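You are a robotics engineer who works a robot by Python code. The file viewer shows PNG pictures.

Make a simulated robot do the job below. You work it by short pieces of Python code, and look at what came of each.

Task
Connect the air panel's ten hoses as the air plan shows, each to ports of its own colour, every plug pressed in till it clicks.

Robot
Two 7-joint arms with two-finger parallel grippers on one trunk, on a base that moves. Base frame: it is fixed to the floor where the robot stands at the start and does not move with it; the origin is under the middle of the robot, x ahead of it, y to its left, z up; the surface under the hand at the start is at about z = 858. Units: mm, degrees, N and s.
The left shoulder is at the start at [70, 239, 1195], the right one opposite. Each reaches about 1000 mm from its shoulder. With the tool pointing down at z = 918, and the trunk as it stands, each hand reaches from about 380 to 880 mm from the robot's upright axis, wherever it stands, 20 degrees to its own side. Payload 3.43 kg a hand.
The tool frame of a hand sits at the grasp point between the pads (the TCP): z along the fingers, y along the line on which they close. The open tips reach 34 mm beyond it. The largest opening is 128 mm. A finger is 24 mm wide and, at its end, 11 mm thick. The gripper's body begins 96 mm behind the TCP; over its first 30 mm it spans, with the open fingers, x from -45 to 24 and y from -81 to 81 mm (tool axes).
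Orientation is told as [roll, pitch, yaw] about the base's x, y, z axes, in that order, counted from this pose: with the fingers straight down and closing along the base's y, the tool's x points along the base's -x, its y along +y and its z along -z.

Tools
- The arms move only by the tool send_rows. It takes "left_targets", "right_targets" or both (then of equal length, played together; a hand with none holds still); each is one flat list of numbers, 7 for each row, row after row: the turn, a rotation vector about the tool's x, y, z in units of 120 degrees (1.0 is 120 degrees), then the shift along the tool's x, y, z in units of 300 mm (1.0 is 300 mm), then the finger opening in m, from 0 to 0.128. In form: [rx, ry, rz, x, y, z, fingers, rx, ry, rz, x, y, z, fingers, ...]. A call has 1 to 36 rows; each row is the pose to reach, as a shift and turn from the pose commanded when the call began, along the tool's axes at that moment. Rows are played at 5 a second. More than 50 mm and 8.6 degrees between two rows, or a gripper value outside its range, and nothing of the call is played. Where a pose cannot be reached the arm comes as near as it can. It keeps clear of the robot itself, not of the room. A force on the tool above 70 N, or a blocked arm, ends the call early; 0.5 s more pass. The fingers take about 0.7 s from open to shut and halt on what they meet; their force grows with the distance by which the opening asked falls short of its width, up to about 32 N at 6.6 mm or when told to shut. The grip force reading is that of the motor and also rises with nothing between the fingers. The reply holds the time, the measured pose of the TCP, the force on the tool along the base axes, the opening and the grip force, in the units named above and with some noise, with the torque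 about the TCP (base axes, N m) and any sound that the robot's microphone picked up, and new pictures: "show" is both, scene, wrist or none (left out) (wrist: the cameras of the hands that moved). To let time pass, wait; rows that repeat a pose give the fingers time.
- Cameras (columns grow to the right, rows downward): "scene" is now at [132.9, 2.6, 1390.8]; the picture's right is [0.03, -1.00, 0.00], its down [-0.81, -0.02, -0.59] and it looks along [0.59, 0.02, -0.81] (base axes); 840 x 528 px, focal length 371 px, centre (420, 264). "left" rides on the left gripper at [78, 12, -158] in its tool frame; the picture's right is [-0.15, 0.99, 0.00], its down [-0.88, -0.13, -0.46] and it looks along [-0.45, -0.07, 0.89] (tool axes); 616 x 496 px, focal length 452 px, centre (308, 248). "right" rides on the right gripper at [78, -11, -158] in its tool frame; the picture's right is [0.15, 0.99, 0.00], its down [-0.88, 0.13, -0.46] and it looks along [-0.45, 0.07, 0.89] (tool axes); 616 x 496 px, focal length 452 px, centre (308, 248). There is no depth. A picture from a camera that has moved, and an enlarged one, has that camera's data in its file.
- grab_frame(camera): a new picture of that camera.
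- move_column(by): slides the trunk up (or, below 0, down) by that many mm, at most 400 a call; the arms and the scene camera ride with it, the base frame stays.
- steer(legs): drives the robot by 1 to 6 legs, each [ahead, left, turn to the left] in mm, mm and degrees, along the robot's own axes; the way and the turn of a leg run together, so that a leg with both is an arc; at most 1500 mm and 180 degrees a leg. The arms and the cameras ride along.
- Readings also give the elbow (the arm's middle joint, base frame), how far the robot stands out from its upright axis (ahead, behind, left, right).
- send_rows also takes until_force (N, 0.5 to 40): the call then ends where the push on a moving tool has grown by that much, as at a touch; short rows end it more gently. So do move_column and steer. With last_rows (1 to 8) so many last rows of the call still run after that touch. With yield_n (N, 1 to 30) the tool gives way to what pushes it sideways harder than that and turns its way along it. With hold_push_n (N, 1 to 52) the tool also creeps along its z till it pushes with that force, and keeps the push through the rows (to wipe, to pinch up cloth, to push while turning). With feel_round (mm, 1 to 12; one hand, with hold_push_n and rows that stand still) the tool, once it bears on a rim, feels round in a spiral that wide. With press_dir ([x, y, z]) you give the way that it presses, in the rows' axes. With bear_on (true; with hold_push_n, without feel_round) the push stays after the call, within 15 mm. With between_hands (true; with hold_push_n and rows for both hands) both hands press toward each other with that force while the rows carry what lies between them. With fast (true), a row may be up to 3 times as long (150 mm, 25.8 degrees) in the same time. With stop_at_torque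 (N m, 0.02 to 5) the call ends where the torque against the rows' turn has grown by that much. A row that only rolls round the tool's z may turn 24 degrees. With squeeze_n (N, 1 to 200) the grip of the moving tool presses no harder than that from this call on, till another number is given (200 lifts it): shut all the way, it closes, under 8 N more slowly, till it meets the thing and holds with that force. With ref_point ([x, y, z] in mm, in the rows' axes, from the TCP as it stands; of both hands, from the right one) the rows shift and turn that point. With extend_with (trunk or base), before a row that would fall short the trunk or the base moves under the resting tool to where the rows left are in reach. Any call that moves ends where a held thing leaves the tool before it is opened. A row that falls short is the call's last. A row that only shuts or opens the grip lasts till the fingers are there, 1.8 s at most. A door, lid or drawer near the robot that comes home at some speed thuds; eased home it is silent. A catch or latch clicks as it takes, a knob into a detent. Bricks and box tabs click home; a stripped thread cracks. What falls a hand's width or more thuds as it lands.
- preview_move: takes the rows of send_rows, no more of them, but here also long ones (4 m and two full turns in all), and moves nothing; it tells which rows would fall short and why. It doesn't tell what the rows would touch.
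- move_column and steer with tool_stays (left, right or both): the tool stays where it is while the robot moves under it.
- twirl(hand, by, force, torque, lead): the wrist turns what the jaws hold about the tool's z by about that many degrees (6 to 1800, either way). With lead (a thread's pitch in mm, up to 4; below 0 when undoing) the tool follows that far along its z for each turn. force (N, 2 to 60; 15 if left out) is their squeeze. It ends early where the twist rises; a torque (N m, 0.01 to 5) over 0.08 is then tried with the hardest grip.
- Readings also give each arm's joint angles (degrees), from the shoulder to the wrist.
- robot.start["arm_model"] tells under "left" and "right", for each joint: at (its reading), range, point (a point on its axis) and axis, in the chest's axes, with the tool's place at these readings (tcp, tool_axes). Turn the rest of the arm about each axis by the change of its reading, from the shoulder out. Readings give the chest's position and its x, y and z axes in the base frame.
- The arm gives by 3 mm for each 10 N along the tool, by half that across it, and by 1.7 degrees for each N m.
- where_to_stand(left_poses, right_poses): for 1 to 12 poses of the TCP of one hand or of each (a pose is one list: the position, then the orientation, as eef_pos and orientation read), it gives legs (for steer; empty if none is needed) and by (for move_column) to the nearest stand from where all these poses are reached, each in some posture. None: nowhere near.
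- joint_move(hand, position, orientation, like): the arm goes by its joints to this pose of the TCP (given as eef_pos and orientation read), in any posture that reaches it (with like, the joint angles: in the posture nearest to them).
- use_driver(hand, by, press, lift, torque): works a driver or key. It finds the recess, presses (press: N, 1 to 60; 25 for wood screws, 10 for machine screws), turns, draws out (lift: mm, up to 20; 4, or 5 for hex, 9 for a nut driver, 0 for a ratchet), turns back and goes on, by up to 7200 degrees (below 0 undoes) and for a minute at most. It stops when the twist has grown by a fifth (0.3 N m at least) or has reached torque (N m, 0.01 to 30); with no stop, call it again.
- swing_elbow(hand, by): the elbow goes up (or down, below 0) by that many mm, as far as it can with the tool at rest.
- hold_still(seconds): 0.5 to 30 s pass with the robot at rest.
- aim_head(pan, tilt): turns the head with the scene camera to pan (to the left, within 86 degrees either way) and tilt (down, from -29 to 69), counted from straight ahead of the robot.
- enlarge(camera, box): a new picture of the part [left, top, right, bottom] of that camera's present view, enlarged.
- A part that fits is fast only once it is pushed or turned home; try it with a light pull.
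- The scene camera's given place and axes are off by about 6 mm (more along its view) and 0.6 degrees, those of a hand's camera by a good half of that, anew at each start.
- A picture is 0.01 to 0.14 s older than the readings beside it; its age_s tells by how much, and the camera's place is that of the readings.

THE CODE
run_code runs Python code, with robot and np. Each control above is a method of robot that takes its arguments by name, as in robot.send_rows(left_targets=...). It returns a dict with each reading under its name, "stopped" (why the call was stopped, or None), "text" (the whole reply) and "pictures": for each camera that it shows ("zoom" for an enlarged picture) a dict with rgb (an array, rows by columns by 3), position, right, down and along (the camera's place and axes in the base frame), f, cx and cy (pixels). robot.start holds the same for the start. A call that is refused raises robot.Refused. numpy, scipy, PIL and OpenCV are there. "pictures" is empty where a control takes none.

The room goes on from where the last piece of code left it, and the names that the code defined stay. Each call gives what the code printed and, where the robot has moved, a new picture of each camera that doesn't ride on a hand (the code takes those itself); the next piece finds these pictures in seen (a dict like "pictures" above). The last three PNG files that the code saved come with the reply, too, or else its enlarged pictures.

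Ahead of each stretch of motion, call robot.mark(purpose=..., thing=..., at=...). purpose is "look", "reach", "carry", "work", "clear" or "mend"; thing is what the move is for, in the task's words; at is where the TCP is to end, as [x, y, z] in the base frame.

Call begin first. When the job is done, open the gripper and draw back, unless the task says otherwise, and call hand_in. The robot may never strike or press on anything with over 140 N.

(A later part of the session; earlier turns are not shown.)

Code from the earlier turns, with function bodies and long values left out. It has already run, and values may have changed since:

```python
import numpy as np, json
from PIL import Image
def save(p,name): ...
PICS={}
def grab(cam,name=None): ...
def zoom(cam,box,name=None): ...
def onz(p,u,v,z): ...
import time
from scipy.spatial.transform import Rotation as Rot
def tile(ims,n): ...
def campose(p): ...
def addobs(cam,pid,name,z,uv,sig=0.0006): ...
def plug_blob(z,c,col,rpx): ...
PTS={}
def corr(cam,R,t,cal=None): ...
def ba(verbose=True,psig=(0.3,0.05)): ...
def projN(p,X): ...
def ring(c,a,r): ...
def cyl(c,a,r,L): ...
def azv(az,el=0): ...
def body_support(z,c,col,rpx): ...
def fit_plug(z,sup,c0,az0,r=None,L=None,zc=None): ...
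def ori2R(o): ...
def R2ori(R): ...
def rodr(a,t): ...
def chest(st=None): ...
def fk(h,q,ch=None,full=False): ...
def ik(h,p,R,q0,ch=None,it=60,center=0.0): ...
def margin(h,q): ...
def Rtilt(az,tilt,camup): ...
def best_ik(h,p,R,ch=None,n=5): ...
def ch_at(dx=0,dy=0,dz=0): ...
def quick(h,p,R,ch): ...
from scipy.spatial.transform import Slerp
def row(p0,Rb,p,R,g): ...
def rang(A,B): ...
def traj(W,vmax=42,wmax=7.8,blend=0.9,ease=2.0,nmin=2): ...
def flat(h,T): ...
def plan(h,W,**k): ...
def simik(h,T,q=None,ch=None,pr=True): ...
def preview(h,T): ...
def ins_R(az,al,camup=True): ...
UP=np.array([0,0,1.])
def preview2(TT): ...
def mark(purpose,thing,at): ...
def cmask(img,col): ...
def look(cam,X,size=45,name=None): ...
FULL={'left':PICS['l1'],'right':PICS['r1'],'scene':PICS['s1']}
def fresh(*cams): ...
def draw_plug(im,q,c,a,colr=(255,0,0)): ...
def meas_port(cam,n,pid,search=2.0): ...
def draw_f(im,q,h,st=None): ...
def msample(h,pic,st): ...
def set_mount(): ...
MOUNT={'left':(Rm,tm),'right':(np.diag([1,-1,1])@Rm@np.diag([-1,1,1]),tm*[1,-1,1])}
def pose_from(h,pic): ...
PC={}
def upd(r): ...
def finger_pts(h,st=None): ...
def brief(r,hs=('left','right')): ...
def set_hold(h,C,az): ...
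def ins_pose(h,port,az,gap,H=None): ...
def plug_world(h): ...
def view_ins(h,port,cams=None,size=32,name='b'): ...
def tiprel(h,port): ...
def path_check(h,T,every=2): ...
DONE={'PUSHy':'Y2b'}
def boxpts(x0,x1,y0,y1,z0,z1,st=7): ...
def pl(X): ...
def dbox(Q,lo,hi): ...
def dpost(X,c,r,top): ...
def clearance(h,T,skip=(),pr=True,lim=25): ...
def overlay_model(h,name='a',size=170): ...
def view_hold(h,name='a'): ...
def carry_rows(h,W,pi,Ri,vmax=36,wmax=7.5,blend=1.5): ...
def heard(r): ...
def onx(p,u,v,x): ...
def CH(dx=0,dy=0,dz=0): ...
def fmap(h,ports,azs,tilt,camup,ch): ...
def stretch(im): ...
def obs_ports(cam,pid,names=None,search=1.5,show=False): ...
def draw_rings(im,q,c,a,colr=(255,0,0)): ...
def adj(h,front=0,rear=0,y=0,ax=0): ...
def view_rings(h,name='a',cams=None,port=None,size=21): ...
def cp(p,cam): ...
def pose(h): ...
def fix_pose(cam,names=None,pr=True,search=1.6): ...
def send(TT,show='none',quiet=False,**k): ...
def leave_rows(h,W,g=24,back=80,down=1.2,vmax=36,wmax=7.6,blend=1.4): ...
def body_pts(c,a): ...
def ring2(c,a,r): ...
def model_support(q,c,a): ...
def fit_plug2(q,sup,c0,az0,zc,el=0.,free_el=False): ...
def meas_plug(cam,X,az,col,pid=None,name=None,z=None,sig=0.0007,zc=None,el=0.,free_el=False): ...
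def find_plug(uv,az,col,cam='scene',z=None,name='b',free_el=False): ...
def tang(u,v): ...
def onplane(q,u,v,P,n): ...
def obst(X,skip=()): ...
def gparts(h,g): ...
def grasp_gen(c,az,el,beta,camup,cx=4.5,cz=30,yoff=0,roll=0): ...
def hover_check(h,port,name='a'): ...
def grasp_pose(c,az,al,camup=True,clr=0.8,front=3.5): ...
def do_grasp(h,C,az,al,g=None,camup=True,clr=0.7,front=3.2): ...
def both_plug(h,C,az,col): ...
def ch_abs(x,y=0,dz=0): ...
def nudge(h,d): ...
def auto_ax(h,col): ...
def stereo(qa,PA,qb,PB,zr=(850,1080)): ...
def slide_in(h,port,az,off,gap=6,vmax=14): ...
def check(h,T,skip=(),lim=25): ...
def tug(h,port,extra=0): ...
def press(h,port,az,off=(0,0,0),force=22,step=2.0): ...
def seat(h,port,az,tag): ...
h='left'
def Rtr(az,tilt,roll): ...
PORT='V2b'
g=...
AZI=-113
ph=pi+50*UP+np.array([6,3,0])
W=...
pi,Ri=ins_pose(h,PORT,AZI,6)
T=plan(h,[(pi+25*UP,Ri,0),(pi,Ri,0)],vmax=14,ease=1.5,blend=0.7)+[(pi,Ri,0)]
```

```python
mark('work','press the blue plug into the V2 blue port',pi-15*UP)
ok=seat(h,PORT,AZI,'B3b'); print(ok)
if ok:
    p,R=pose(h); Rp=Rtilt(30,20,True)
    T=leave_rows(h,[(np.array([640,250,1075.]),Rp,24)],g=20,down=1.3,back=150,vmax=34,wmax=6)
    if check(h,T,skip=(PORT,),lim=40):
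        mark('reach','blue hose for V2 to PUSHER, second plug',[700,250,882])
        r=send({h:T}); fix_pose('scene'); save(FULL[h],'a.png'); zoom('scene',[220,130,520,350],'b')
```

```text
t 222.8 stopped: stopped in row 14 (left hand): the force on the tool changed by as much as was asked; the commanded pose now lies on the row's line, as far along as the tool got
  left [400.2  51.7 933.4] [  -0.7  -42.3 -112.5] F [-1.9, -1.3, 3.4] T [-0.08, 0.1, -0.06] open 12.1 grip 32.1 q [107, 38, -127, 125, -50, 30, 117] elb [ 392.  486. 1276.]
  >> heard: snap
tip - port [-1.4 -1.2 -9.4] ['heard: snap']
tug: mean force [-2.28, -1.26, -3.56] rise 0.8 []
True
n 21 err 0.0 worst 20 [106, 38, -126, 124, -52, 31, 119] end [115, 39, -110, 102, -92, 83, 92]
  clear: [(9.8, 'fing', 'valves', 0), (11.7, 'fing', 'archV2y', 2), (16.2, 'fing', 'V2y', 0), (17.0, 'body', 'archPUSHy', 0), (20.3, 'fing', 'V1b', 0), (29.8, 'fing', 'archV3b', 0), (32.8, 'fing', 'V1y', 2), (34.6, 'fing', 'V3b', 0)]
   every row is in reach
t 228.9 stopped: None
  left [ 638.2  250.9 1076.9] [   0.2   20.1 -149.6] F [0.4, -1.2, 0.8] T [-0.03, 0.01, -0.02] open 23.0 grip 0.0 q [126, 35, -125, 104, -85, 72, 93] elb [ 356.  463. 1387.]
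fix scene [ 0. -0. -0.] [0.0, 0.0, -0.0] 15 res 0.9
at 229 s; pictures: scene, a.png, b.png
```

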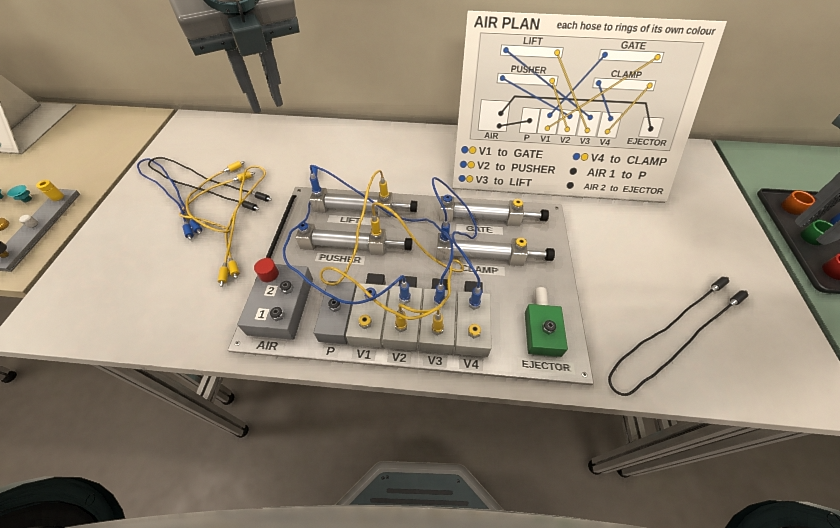

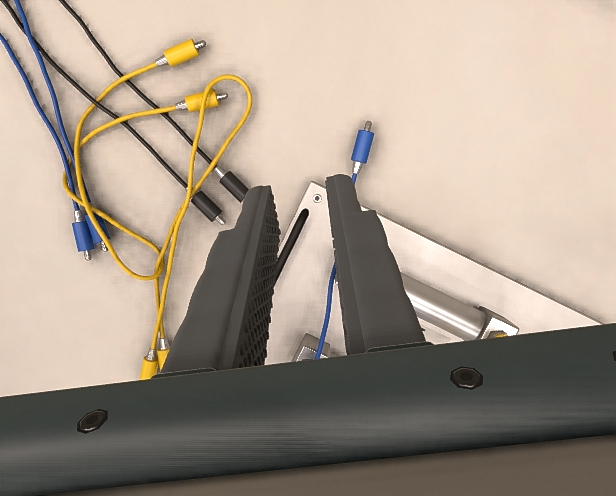

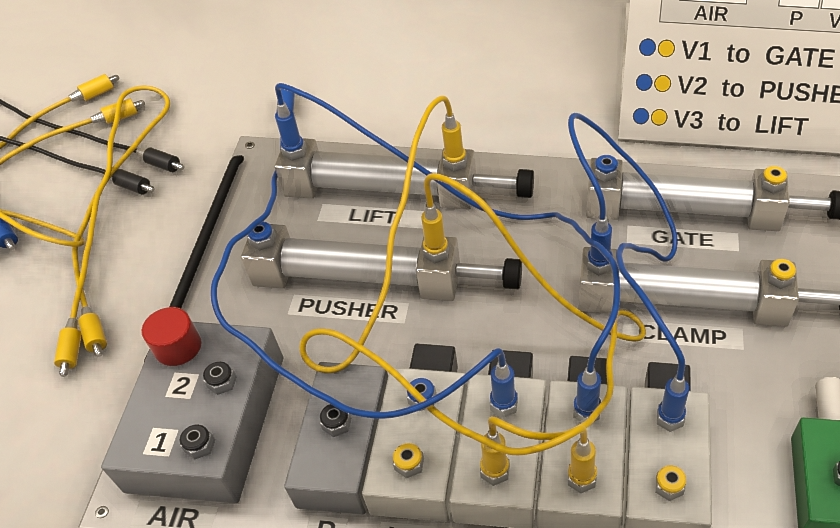

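```python
fix_pose(h); C,az=find_plug((362,146),20,'b',cam=h,name='c')
zq=cp(PICS['b'],'scene')
for uv in ((282,85),(300,88),(330,103)): print(onplane(zq,*uv,PTS['LIFTb'],np.array([1,-0.4,0])))
def gparts(h,g):
    f=np.vstack([boxpts(-12,12,g/2,g/2+11.4,-6,34,3.5),boxpts(-12,12,g/2,g/2+17,-96,-6,6)])
    c=MOUNT[h][1]+boxpts(-18,18,-18,18,-28,4)@MOUNT[h][0].T
    return dict(fing=np.vstack([f,f*[1,-1,1]]),body=np.vstack([boxpts(-25,25,-68,68,-160,-96),boxpts(-46,-20,-22,22,-165,-104),boxpts(-42,42,-42,42,-205,-160,10)]),cam=c)
for cu in (True,False):
  for al in (32,26,20):
    for da in (0,-10):
        pg,Rg,ct,at=grasp_pose(C,az+da,al,cu,front=5); L=clearance(h,[(pg,Rg,24)],pr=False,lim=30); print(cu,al,da,[l[:3] for l in L[1:5]])
```

```text
fix left [ 1.1  0.1 -0. ] [0.0, -0.02, -0.0] ['scrFL'] res 0.5
plug left [705.2 236.1 856.1] az 7.8 res 0.21 el -0.0
[606.6 195.8 958.3]
[600.9 181.4 960.8]
[592.3 159.9 955.3]
True 32 0 [(1.0, 'fing', 'table'), (2.3, 'fing', 'archLIFTb'), (9.7, 'body', 'LIFTb'), (24.9, 'fing', 'plate')]
True 32 -10 [(-1.0, 'fing', 'archLIFTb'), (1.0, 'fing', 'table'), (14.5, 'body', 'LIFTb'), (24.4, 'fing', 'LIFTb')]
True 26 0 [(1.0, 'fing', 'table'), (13.1, 'fing', 'archLIFTb'), (19.8, 'body', 'LIFTb'), (24.9, 'fing', 'plate')]
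True 26 -10 [(1.0, 'fing', 'table'), (9.4, 'fing', 'archLIFTb'), (21.8, 'body', 'LIFTb'), (28.3, 'fing', 'plate')]
True 20 0 [(1.0, 'fing', 'table'), (22.8, 'fing', 'archLIFTb'), (22.9, 'fing', 'plate'), (28.8, 'body', 'LIFTb')]
True 20 -10 [(1.0, 'fing', 'table'), (18.8, 'fing', 'archLIFTb'), (26.4, 'fing', 'plate')]
False 32 0 [(1.0, 'fing', 'table'), (2.3, 'fing', 'archLIFTb'), (16.3, 'body', 'LIFTb'), (24.9, 'fing', 'plate')]
False 32 -10 [(-1.0, 'fing', 'archLIFTb'), (1.0, 'fing', 'table'), (14.5, 'body', 'LIFTb'), (24.4, 'fing', 'LIFTb')]
False 26 0 [(1.0, 'fing', 'table'), (13.1, 'fing', 'archLIFTb'), (24.9, 'fing', 'plate'), (27.6, 'body', 'LIFTb')]
False 26 -10 [(1.0, 'fing', 'table'), (9.4, 'fing', 'archLIFTb'), (24.9, 'body', 'LIFTb'), (28.3, 'fing', 'plate')]
False 20 0 [(9.8, 'body', 'archLIFTb'), (22.8, 'fing', 'archLIFTb'), (22.9, 'fing', 'plate')]
False 20 -10 [(5.4, 'body', 'archLIFTb'), (18.8, 'fing', 'archLIFTb'), (26.4, 'fing', 'plate')]
at 229 s; pictures: c.png
```

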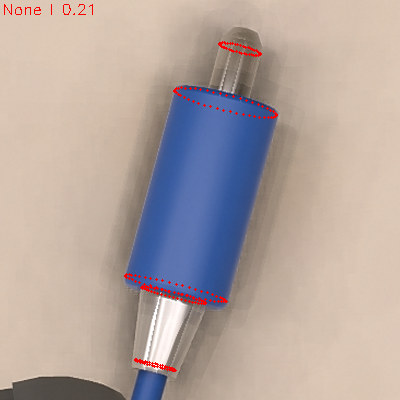

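```python
def dens(P,n=8):
    P=np.array(P,float); t=np.linspace(0,len(P)-1,n*(len(P)-1)+1); return np.c_[[np.interp(t,range(len(P)),P[:,k]) for k in range(3)]].T
def gap_to(h,pose_,g,X):
    Q=(X-pose_[0])@pose_[1]; Qa=Q.copy(); Qa[:,1]=abs(Q[:,1]); Qc=(Q-MOUNT[h][1])@MOUNT[h][0]
    return dict(fing=round(float(min(dbox(Qa,[-12,g/2,-6],[12,g/2+11.4,34]).min(),dbox(Qa,[-12,g/2,-96],[12,g/2+17,-6]).min())),1),hous=round(float(dbox(Q,[-25,-68,-160],[25,68,-96]).min()),1),block=round(float(dbox(Q,[-46,-22,-165],[-20,22,-104]).min()),1),cam=round(float(dbox(Qc,[-18,-18,-28],[18,18,4]).min()),1))
ARCH=dens([(610,202,930),(610,202,950),(607,196,958),(601,181,961),(592,160,955),(580,130,945)])
for al in (30,26,22):
    for da in (0,-8):
        pg,Rg,ct,at=grasp_pose(C,az+da,al,True,front=5); print(al,da,gap_to(h,(pg,Rg),24,ARCH),'ct',ct)
    HH=dict(c=ct,a=at)
    for a_ in (-70,-90,-110):
        pi,Ri=ins_pose(h,'PUSHb',a_,-9,HH); print('    ',a_,preview(h,[(pg+60*UP,Rg,24),(pg,Rg,24),(pg+150*UP,Rg,0),(pi+90*UP,Ri,0),(pi,Ri,0)])[:90],clearance(h,[(pi,Ri,0)],skip=('PUSHb',),pr=False,lim=45)[:4],'cam',pi+Ri@MOUNT[h][1])
```

```text
30 0 {'fing': 31.3, 'hous': 17.4, 'block': 1.6, 'cam': 113.8} ct [-4.4 -0.  31.5]
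30 -8 {'fing': 28.3, 'hous': 13.3, 'block': 14.1, 'cam': 112.3} ct [-4.4 -0.  31.5]
     -70 every row is in reach [(9.2, 'fing', 'PUSHblk', 0), (12.3, 'fing', 'PUSHcyl', 0), (37.8, 'fing', 'knob', 0), (43.7, 'fing', 'plate', 0)] cam [459.8 404.6 940. ]
     -90 every row is in reach [(9.2, 'fing', 'PUSHblk', 0), (12.8, 'fing', 'PUSHcyl', 0), (43.7, 'fing', 'plate', 0)] cam [530.7 413.  940. ]
     -110 every row is in reach [(9.2, 'fing', 'PUSHblk', 0), (12.5, 'fing', 'PUSHcyl', 0), (39.3, 'fing', 'archLIFTb', 0), (43.7, 'fing', 'plate', 0)] cam [600.3 396.7 940. ]
26 0 {'fing': 38.6, 'hous': 25.5, 'block': 5.6, 'cam': 122.5} ct [-2.9  0.  31.8]
26 -8 {'fing': 35.5, 'hous': 21.3, 'block': 15.8, 'cam': 120.6} ct [-2.9  0.  31.8]
     -70 every row is in reach [(10.3, 'fing', 'PUSHblk', 0), (13.0, 'fing', 'PUSHcyl', 0), (37.1, 'fing', 'knob', 0), (44.8, 'fing', 'plate', 0)] cam [459.5 405.3 927.2]
     -90 every row is in reach [(10.3, 'fing', 'PUSHblk', 0), (13.3, 'fing', 'PUSHcyl', 0), (44.8, 'fing', 'plate', 0)] cam [530.7 413.8 927.2]
     -110 every row is in reach [(10.3, 'fing', 'PUSHblk', 0), (13.1, 'fing', 'PUSHcyl', 0), (39.5, 'fing', 'archLIFTb', 0), (44.8, 'fing', 'plate', 0)] cam [600.5 397.5 927.2]
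22 0 {'fing': 45.2, 'hous': 32.4, 'block': 12.9, 'cam': 130.7} ct [-0.7 -0.  32.1]
22 -8 {'fing': 42.0, 'hous': 28.4, 'block': 19.4, 'cam': 128.5} ct [-0.7  0.  32.1]
     -70 every row is in reach [(12.2, 'fing', 'PUSHblk', 0), (14.5, 'fing', 'PUSHcyl', 0), (36.7, 'fing', 'knob', 0), (43.2, 'cam', 'table', 0)] cam [459.6 405.1 914.9]
     -90 every row is in reach [(12.2, 'fing', 'PUSHblk', 0), (14.6, 'fing', 'PUSHcyl', 0), (43.2, 'cam', 'table', 0)] cam [530.7 413.6 914.9]
     -110 every row is in reach [(12.2, 'fing', 'PUSHblk', 0), (14.5, 'fing', 'PUSHcyl', 0), (39.6, 'fing', 'archLIFTb', 0), (43.2, 'cam', 'table', 0)] cam [600.4 397.2 914.9]
at 229 s; pictures: scene
```

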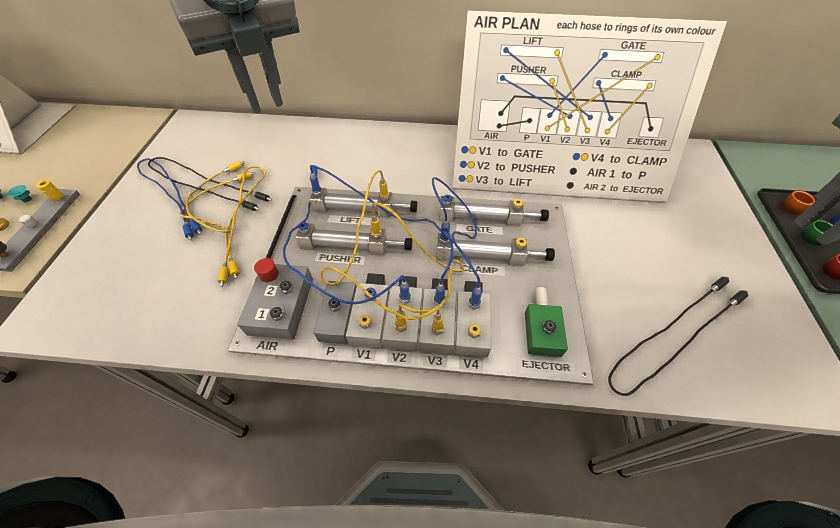

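```python
zoom('scene',[125,145,345,295],'a'); zoom('left',[0,0,300,390],'b');
```

```text
at 229 s; pictures: a.png, b.png
```

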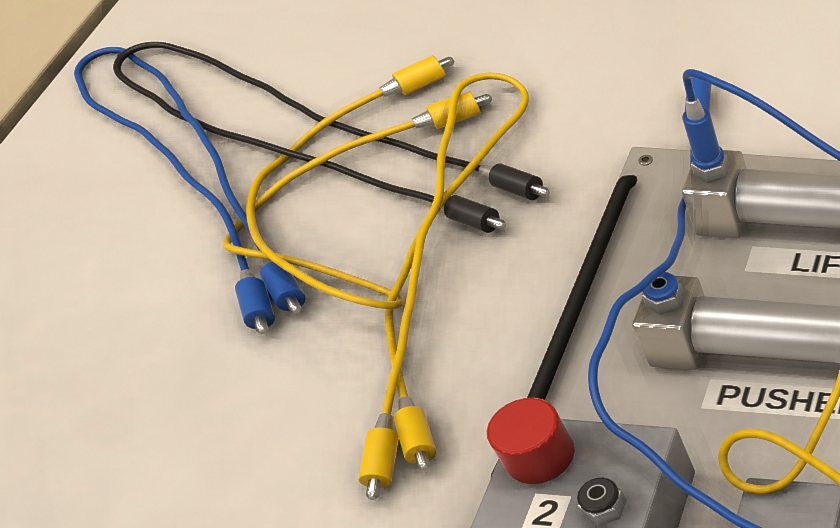

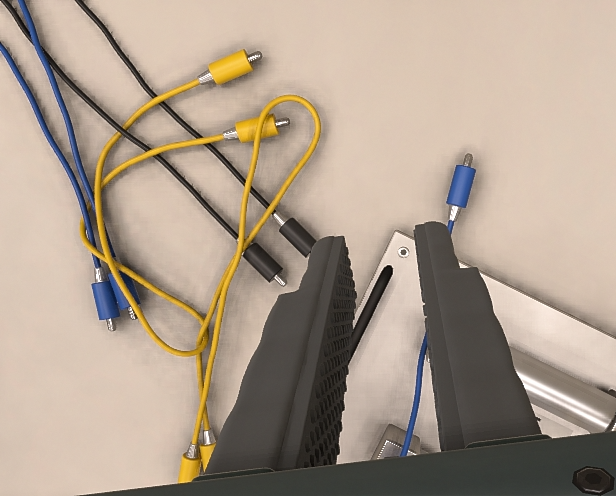

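```python
qb=cp(PICS['a'],'scene'); qa=cp(PICS['b'],'left')
print('Y3a leg'); stereo(qa,[(150,105),(112,142),(98,180),(105,245),(130,305),(165,345),(195,352)],qb,[(380,92),(325,122),(280,160),(255,190),(250,215),(265,255),(320,287),(370,303),(398,302)],(845,960))
print('Y3b leg'); stereo(qa,[(200,318),(160,295),(115,265),(84,235)],qb,[(398,298),(350,275),(290,257),(228,243)],(845,960))
print('Y4'); stereo(qa,[(200,400),(215,320),(240,240),(255,150),(285,98),(317,130),(290,190)],qb,[(388,410),(405,330),(420,250),(440,190),(448,130),(462,83),(495,75),(524,95),(505,135),(465,175)],(845,960))
ims=[]
for n,uv,a_,col in (('Y4 near',(378,455),-180,'y'),('Y4 far',(416,435),-165,'y'),('Y3a',(418,74),-48,'y'),('B2a',(254,303),-150,'b')):
    m=meas_plug('scene',onz(qb,*uv,856.1),a_,col,name=n); print(n,m[0],m[1],m[2]); ims.append(m[3])
Image.fromarray(tile(ims,2)).save('c.png')
```

```text
Y3a leg
(150, 105) [676.9 450.6 855. ] miss px 0.1
(112, 142) [644.  469.9 849.8] miss px 0.3
(98, 180) [615.5 473.4 845.2] miss px 0.6
(105, 245) [585.8 426.2 900.2] miss px 0.2
(130, 305) [568.7 381.8 941.4] miss px 0.3
(165, 345) [532.7 379.5 874.7] miss px 0.4
(195, 352) [533.6 361.3 866.9] miss px 0.3
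Y3b leg
(200, 318) [552.8 371.  851. ] miss px 0.2
(160, 295) [559.8 399.2 861.2] miss px 0.1
(115, 265) [568.1 433.6 864.6] miss px 0.3
(84, 235) [578.3 462.5 860. ] miss px 0.3
Y4
(200, 400) [495.2 351.5 847.5] miss px 0.4
(215, 320) [555.  361.2 848.7] miss px 0.1
(240, 240) [616.4 360.2 862.4] miss px 0.0
(255, 150) [675.6 371.4 862.8] miss px 0.2
(285, 98) [714.3 365.4 860.3] miss px 0.2
(317, 130) [703.6 339.2 856.7] miss px 0.0
(290, 190) [660.1 341.2 859.7] miss px 0.3
Y4 near [443.7 332.1 856.1] -242.1211367172198 9.290888259519162
Y4 far [447.9 327.1 856.1] -221.72071426174995 8.098840087524726
Y3a [720.  407.2 856.1] -47.02214836864953 0.4103032482409472
B2a [541.  428.4 856.1] -240.93889189342374 5.912992887893748
at 229 s; pictures: c.png
```

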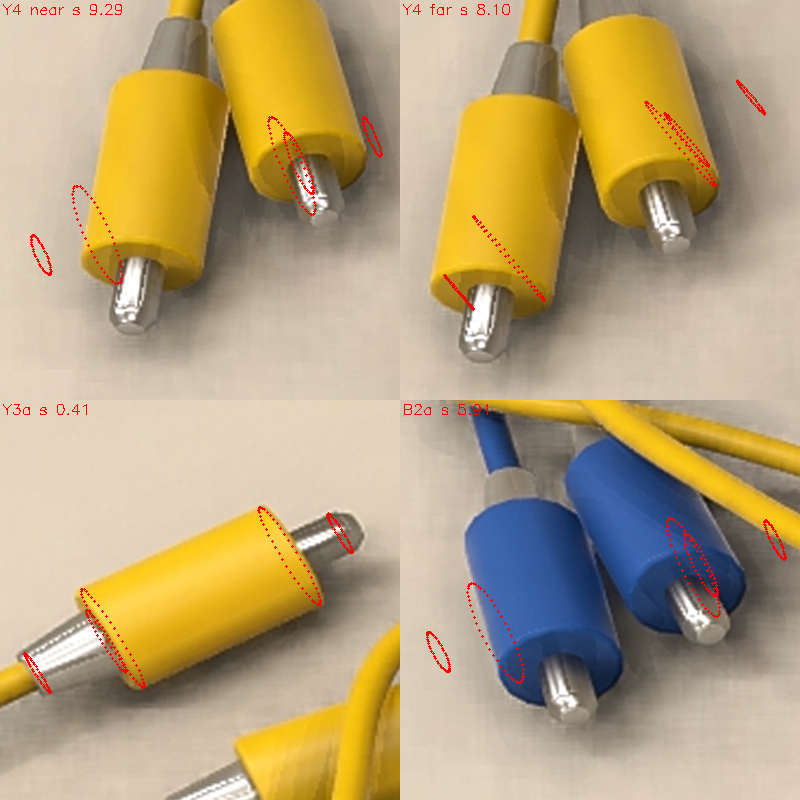

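```python
AL=30; CU=True; azg=az-8
pg,Rg,ct,at=grasp_pose(C,azg,AL,CU,front=4.5)
T=plan(h,[(pg+90*UP,Rg,25),(pg+30*UP,Rg,25)],vmax=28,wmax=6,blend=1.2)
print(min(min(gap_to(h,t,25,ARCH).values()) for t in T+[(pg,Rg)]))
check(h,T)
r=send({h:T}); print('target',T[-1][0]); save(FULL[h],'a.png')
Cw,azw=find_plug(C,az,'b',cam=h,name='b'); print(Cw-C)
```

```text
12.9
n 10 err 0.0 worst 26 [122, 36, -121, 103, -88, 74, 92] end [93, 43, -106, 103, -120, 63, 71]
  clear: [(7.8, 'body', 'archLIFTb', 9), (16.6, 'fing', 'archLIFTb', 9)]
   every row is in reach
t 231.5 stopped: None
  left [691.6 237.2 916. ] [  0.   29.9 179.8] F [0.2, -0.1, -1.6] T [-0.01, 0.01, -0.01] open 24.3 grip 0.1 q [106, 38, -125, 104, -116, 52, 78] elb [ 392.  484. 1270.]
target [692.7 236.1 915.6]
plug left [705.  236.4 856.1] az 7.8 res 0.21 el -0.0
[-0.1  0.3  0. ]
at 232 s; pictures: scene, a.png, b.png
```

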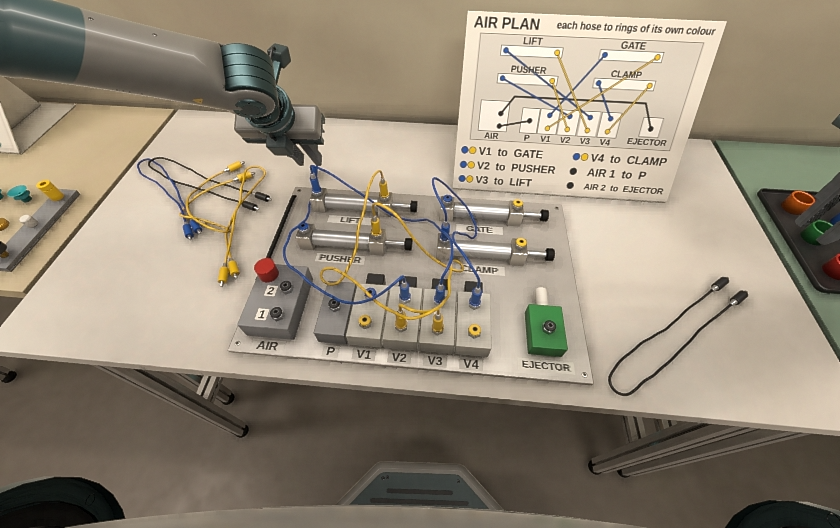

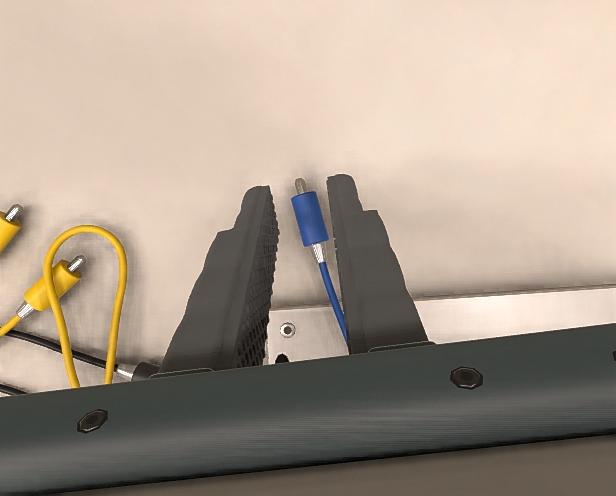

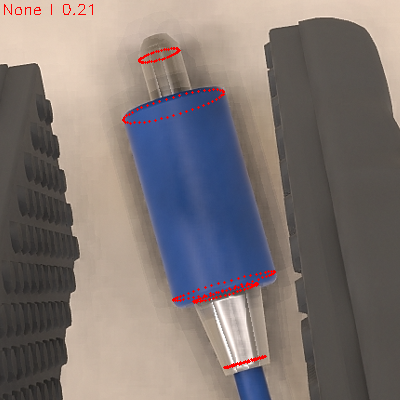

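```python
do_grasp(h,Cw,azg,AL,camup=CU,front=2.3); auto_ax(h,'b'); view_rings(h,'c',cams=(h,))
AZI=-85; PORT='PUSHb'
p,R=pose(h); pi,Ri=ins_pose(h,PORT,AZI,6); Rm_=Slerp([0,1],Rot.from_matrix([R,Ri]))
ph=pi+np.array([0,8,45])
W=[(p+np.array([5,8,95]),R,0),(np.array([680,300,1060.]),Rm_(0.35).as_matrix(),0),(np.array([560,290,1050.]),Rm_(0.85).as_matrix(),0),(ph+np.array([0,8,30]),Ri,0),(ph,Ri,0)]
T=plan(h,W,vmax=32,wmax=7,blend=1.5)
print(min(min(gap_to(h,t,13,ARCH).values()) for t in T))
if check(h,T,skip=(PORT,),lim=40):
    mark('carry','blue hose, second plug to PUSHER blue port',pi-15*UP)
    r=send({h:T}); fix_pose('scene'); fix_pose(h); save(FULL[h],'a.png'); zoom('scene',[200,150,480,350],'b'); print(tiprel(h,PORT))
```

```text
t 233.3 stopped: None
  left [690.1 236.2 885. ] [  0.1  29.8 179.9] F [-2.8, 0.3, 4.8] T [-0.03, 0.02, 0.02] open 12.1 grip 31.9 q [102, 39, -123, 103, -120, 53, 80] elb [ 400.  486. 1244.]
target [690.2 236.4 885.5] [  0.   30.  179.8]
hold [-1.73, 0.0, 32.86] angle 60.2
axial offset 2.05 [2.  2.2 1.3 2.1 2. ]
px/mm 14.285714285714286
15.0
n 24 err 0.0 worst 28 [99, 40, -119, 102, -119, 55, 76] end [81, 70, -91, 109, -39, 48, 106]
  clear: [(-9.3, 'body', 'archLIFTb', 0), (5.8, 'fing', 'archLIFTb', 0), (8.2, 'fing', 'table', 0), (22.9, 'body', 'LIFTb', 0), (29.1, 'fing', 'plate', 0), (31.1, 'fing', 'LIFTb', 0)]
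   every row is in reach
t 239.3 stopped: None
  left [518.3 245.4 991.2] [  0.2 -60.1 -85.6] F [-0.3, -0.3, -0.1] T [-0.01, -0.04, 0.0] open 12.1 grip 32.1 q [95, 70, -110, 109, -31, 45, 99] elb [ 229.  631. 1200.]
fix scene [ 0.1  0.1 -0. ] [-0.0, 0.01, -0.01] 15 res 1.9
fix left [ 0.8  0.5 -1.1] [0.01, -0.01, 0.0] ['PUSHb'] res 0.7
[ 1.9  8.9 48. ]
at 239 s; pictures: scene, c.png, a.png, b.png
```

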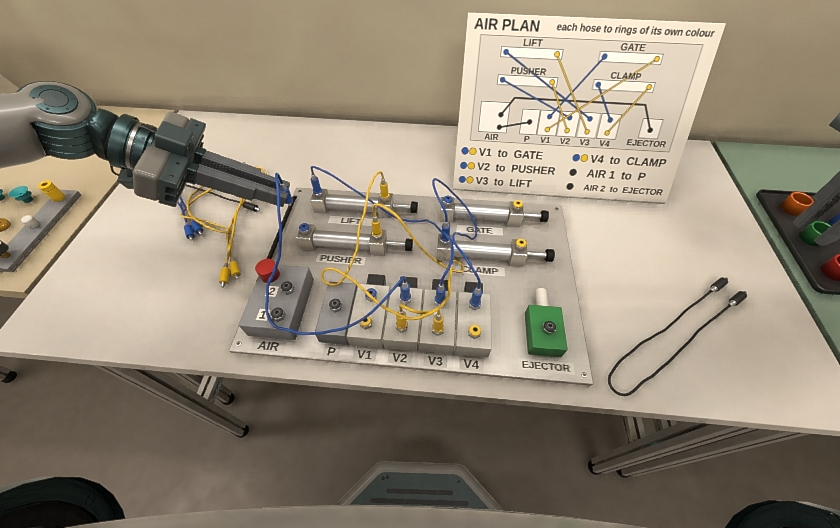

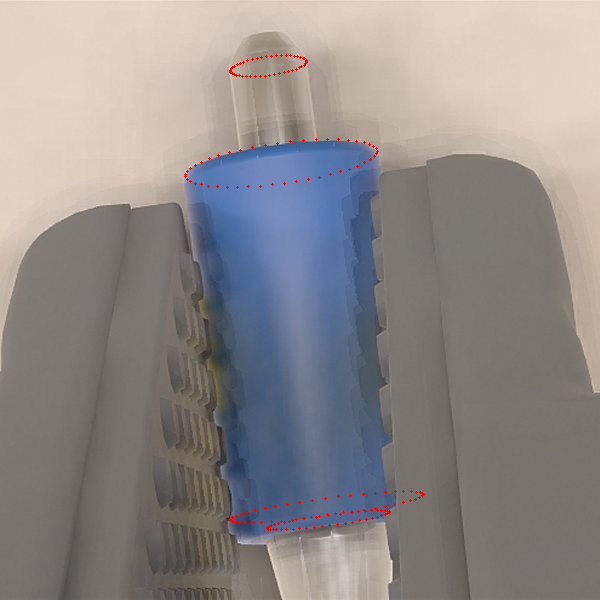

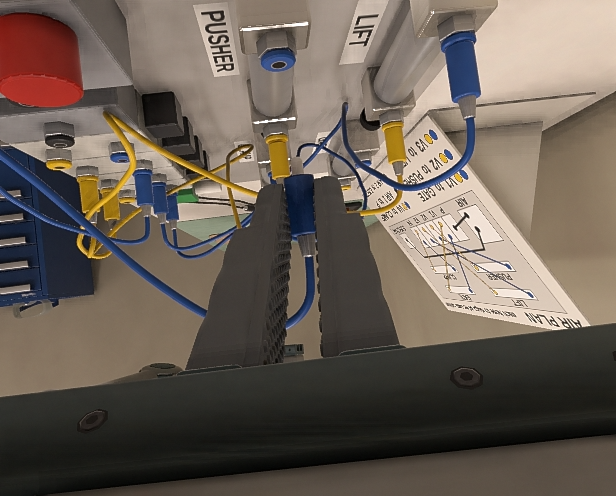

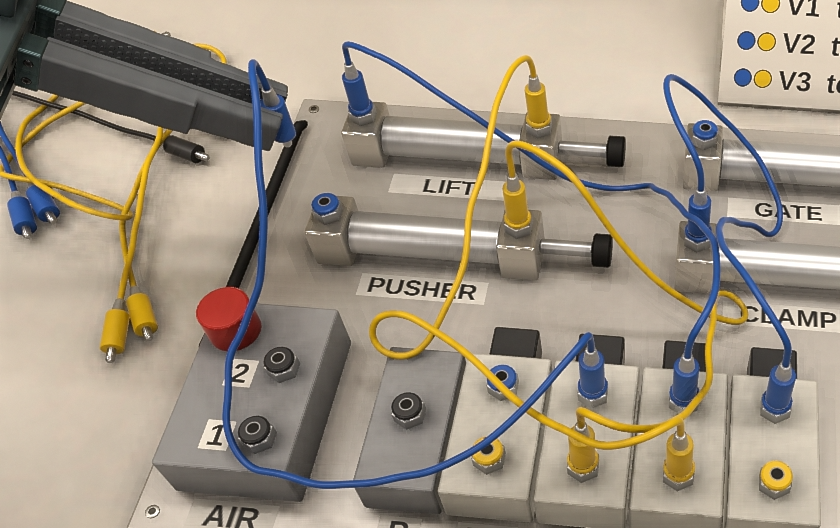

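```python
auto_ax(h,'b'); adj(h,front=0.5,rear=0.5)
pi,Ri=ins_pose(h,PORT,AZI,6)
T=plan(h,[(pi+22*UP,Ri,0),(pi,Ri,0)],vmax=14,ease=1.5,blend=0.7)+[(pi,Ri,0)]
r=send({h:T}); hover_check(h,PORT); save(FULL[h],'b.png')
```

```text
axial offset -0.05 [-0.1 -0.1 -0.1 -0.1 -0.1]
t 240.7 stopped: None
  left [517.  236.5 949.1] [  0.1 -60.1 -85. ] F [0.2, 0.1, -1.1] T [0.0, 0.02, 0.0] open 12.1 grip 31.6 q [90, 68, -110, 109, -31, 41, 95] elb [ 235.  627. 1182.]
no fix left
tip - port [0.1 0.1 7.2]
px/mm 14.285714285714286
at 241 s; pictures: scene, a.png, b.png
```

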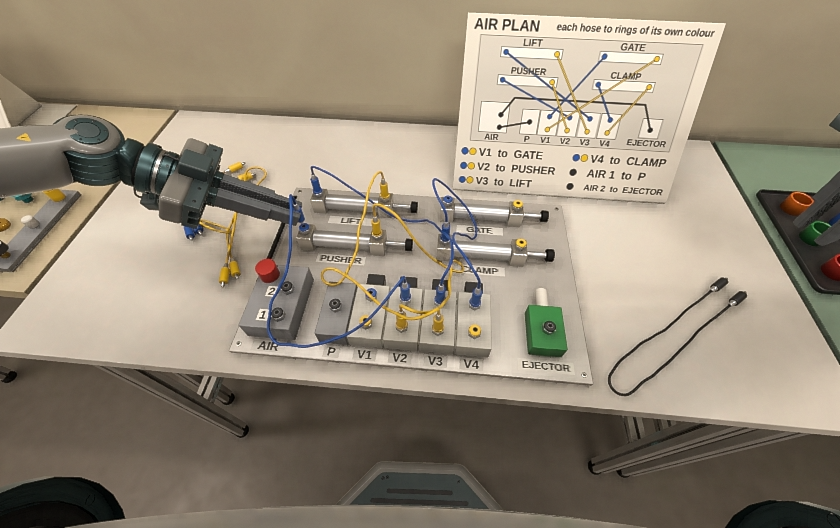

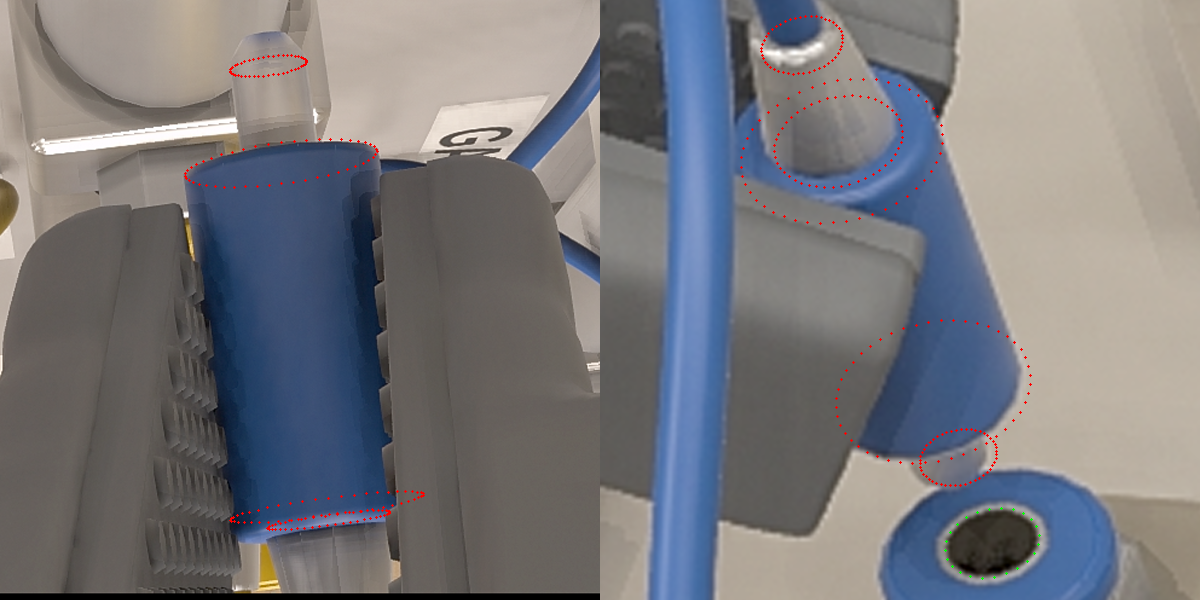

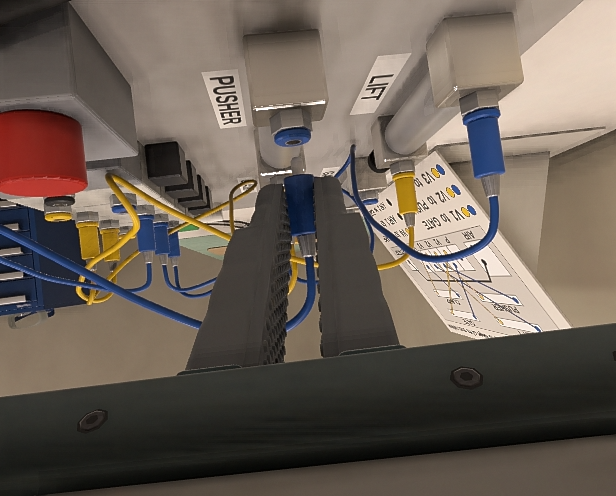

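```python
import inspect
print(h,PORT,AZI,pose(h))
print(PTS)
print(DONE)
```

```text
left PUSHb -85 (array([517. , 236.5, 949.1]), array([[-0. ,  1. ,  0.1],
       [ 0.5,  0.1, -0.9],
       [-0.9,  0. , -0.5]]))
{'LIFTb': array([609.1, 202. , 903.5]), 'LIFTy': array([601.1,  77.2, 903.5]), 'PUSHb': array([519.2, 207.7, 903.5]), 'PUSHy': array([511.4,  83. , 903.5]), 'GATEb': array([593.8, -37.4, 903.5]), 'GATEy': array([ 585.9, -162.1,  903.5]), 'CLAMPb': array([504.1, -31.6, 903.5]), 'CLAMPy': array([ 496.1, -156.4,  903.5]), 'V1b': array([394. ,  81.1, 901.5]), 'V2b': array([390.7,  29.2, 901.5]), 'V3b': array([387.4, -22.7, 901.5]), 'V4b': array([384.1, -74.6, 901.5]), 'V1y': array([348.2,  84. , 901.5]), 'V2y': array([344.8,  32.1, 901.5]), 'V3y': array([341.5, -19.8, 901.5]), 'V4y': array([338.2, -71.7, 901.5]), 'P': array([374.2, 131.9, 901.6]), 'A2': array([399.1, 207.9, 906.7]), 'A1': array([354.2, 210.8, 906.7]), 'EJ': array([ 349.4, -179.6,  897.4]), 'scrFL': array([650.7, 255. , 858.3]), 'scrFR': array([ 618.2, -249.9,  858.3]), 'scrNL': array([325.4, 275.8, 858.3]), 'scrNR': array([ 293.1, -229.2,  858.3]), 'Y1a': array([796.6, 314.8, 856.1]), 'Y1b': array([764.7, 317.2, 856.1]), 'Y2a': array([709.6, 288.6, 856.1]), 'Y2b': array([677.7, 288.4, 856.1]), 'Y3a': array([715.2, 402.2, 856.1]), 'Y3b': array([693.7, 380.5, 856.1]), 'Y4a': array([467.7, 337.7, 856.1]), 'Y4b': array([436. , 340.6, 856.1]), 'B1a': array([874.3, 246.4, 856.1]), 'B1b': array([842.4, 244.3, 856.1]), 'B2a': array([533.2, 447.1, 856.1]), 'B2b': array([555.6, 425. , 856.1]), 'B3a': array([385.6, 445. , 856.1]), 'B3b': array([414.9, 430. , 856.1]), 'B4a': array([ 552.9, -578. ,  856.1]), 'B4b': array([ 522.1, -569.1,  856.1]), 'K1a': array([632.9, 324.5, 856.1]), 'K1b': array([608.3, 342.7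, 856.1]), 'K2a': array([ 455. , -487.2,  865.1]), 'K2b': array([ 428.9, -504.9,  865.1])}
{'V2y': 'Y2a', 'V3b': 'B1b', 'PUSHy': 'Y2b', 'LIFTb': 'B1a', 'LIFTy': 'Y1b', 'V3y': 'Y1a', 'CLAMPb': 'B4b', 'V4b': 'B4a', 'V2b': 'B3b'}
at 241 s; pictures: none, as the robot has not moved
```

```python
print('tip-port',tiprel('left','PUSHb'))
view_rings('left','a',port='PUSHb')
grab('scene','b')
```

```text
tip-port [0.1 0.1 7.2]
px/mm 14.285714285714286
at 241 s; pictures: a.png, b.png
```

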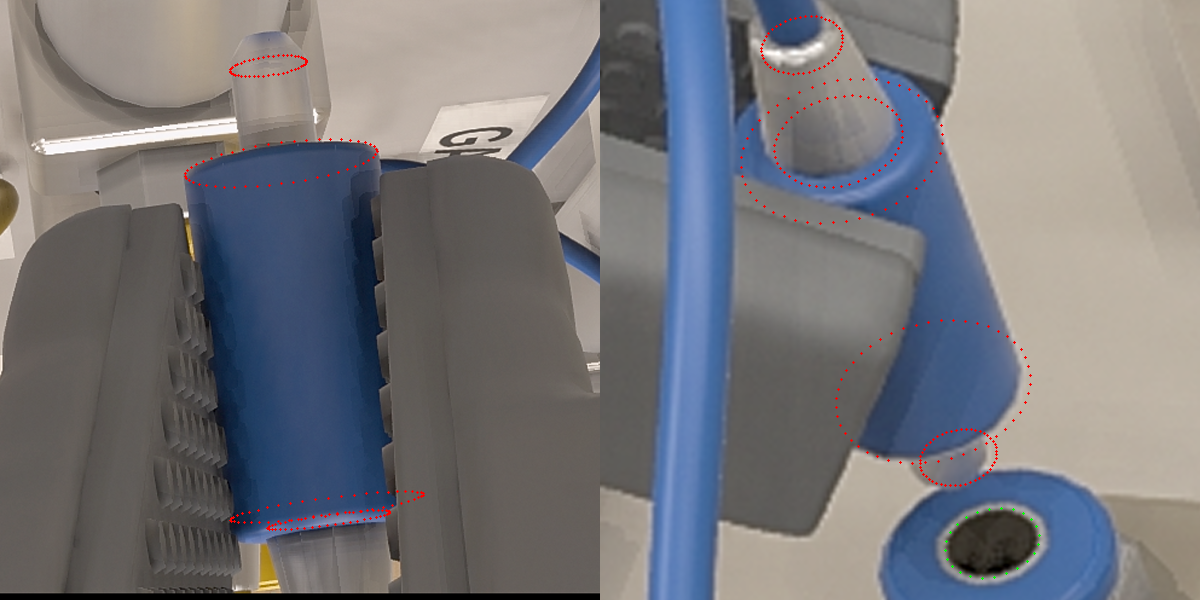

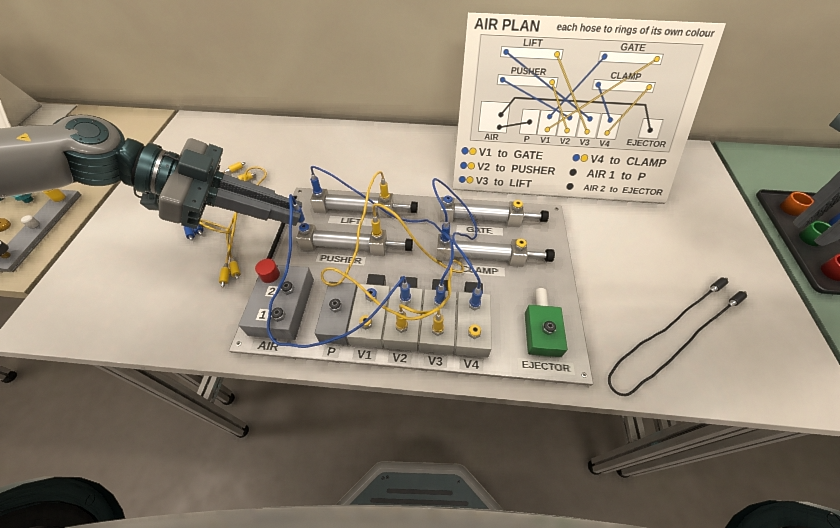

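```python
h='left'
nudge(h,[0,0.5,0.5])
mark('work','blue hose plug into PUSHER blue port',ins_pose(h,PORT,AZI,-9)[0])
ok=seat(h,PORT,AZI,'B3a'); print(ok)
fix_pose('scene',pr=False)
view_rings(h,'a',port=None,size=30)
```

```text
t 244.0 stopped: stopped in row 14 (left hand): the force on the tool changed by as much as was asked; the commanded pose now lies on the row's line, as far along as the tool got
  left [515.9 236.  932.5] [  0.2 -61.1 -85.4] F [-0.7, -1.6, 1.8] T [-0.13, 0.03, -0.04] open 11.9 grip 31.6 q [86, 68, -108, 107, -29, 40, 91] elb [ 237.  623. 1173.]
  >> heard: snap
tip - port [-1.1 -1.1 -9. ] ['heard: snap']
tug: mean force [-0.03, -0.61, -4.6] rise 1.1 []
True
px/mm 10.0
at 245 s; pictures: scene, a.png
```

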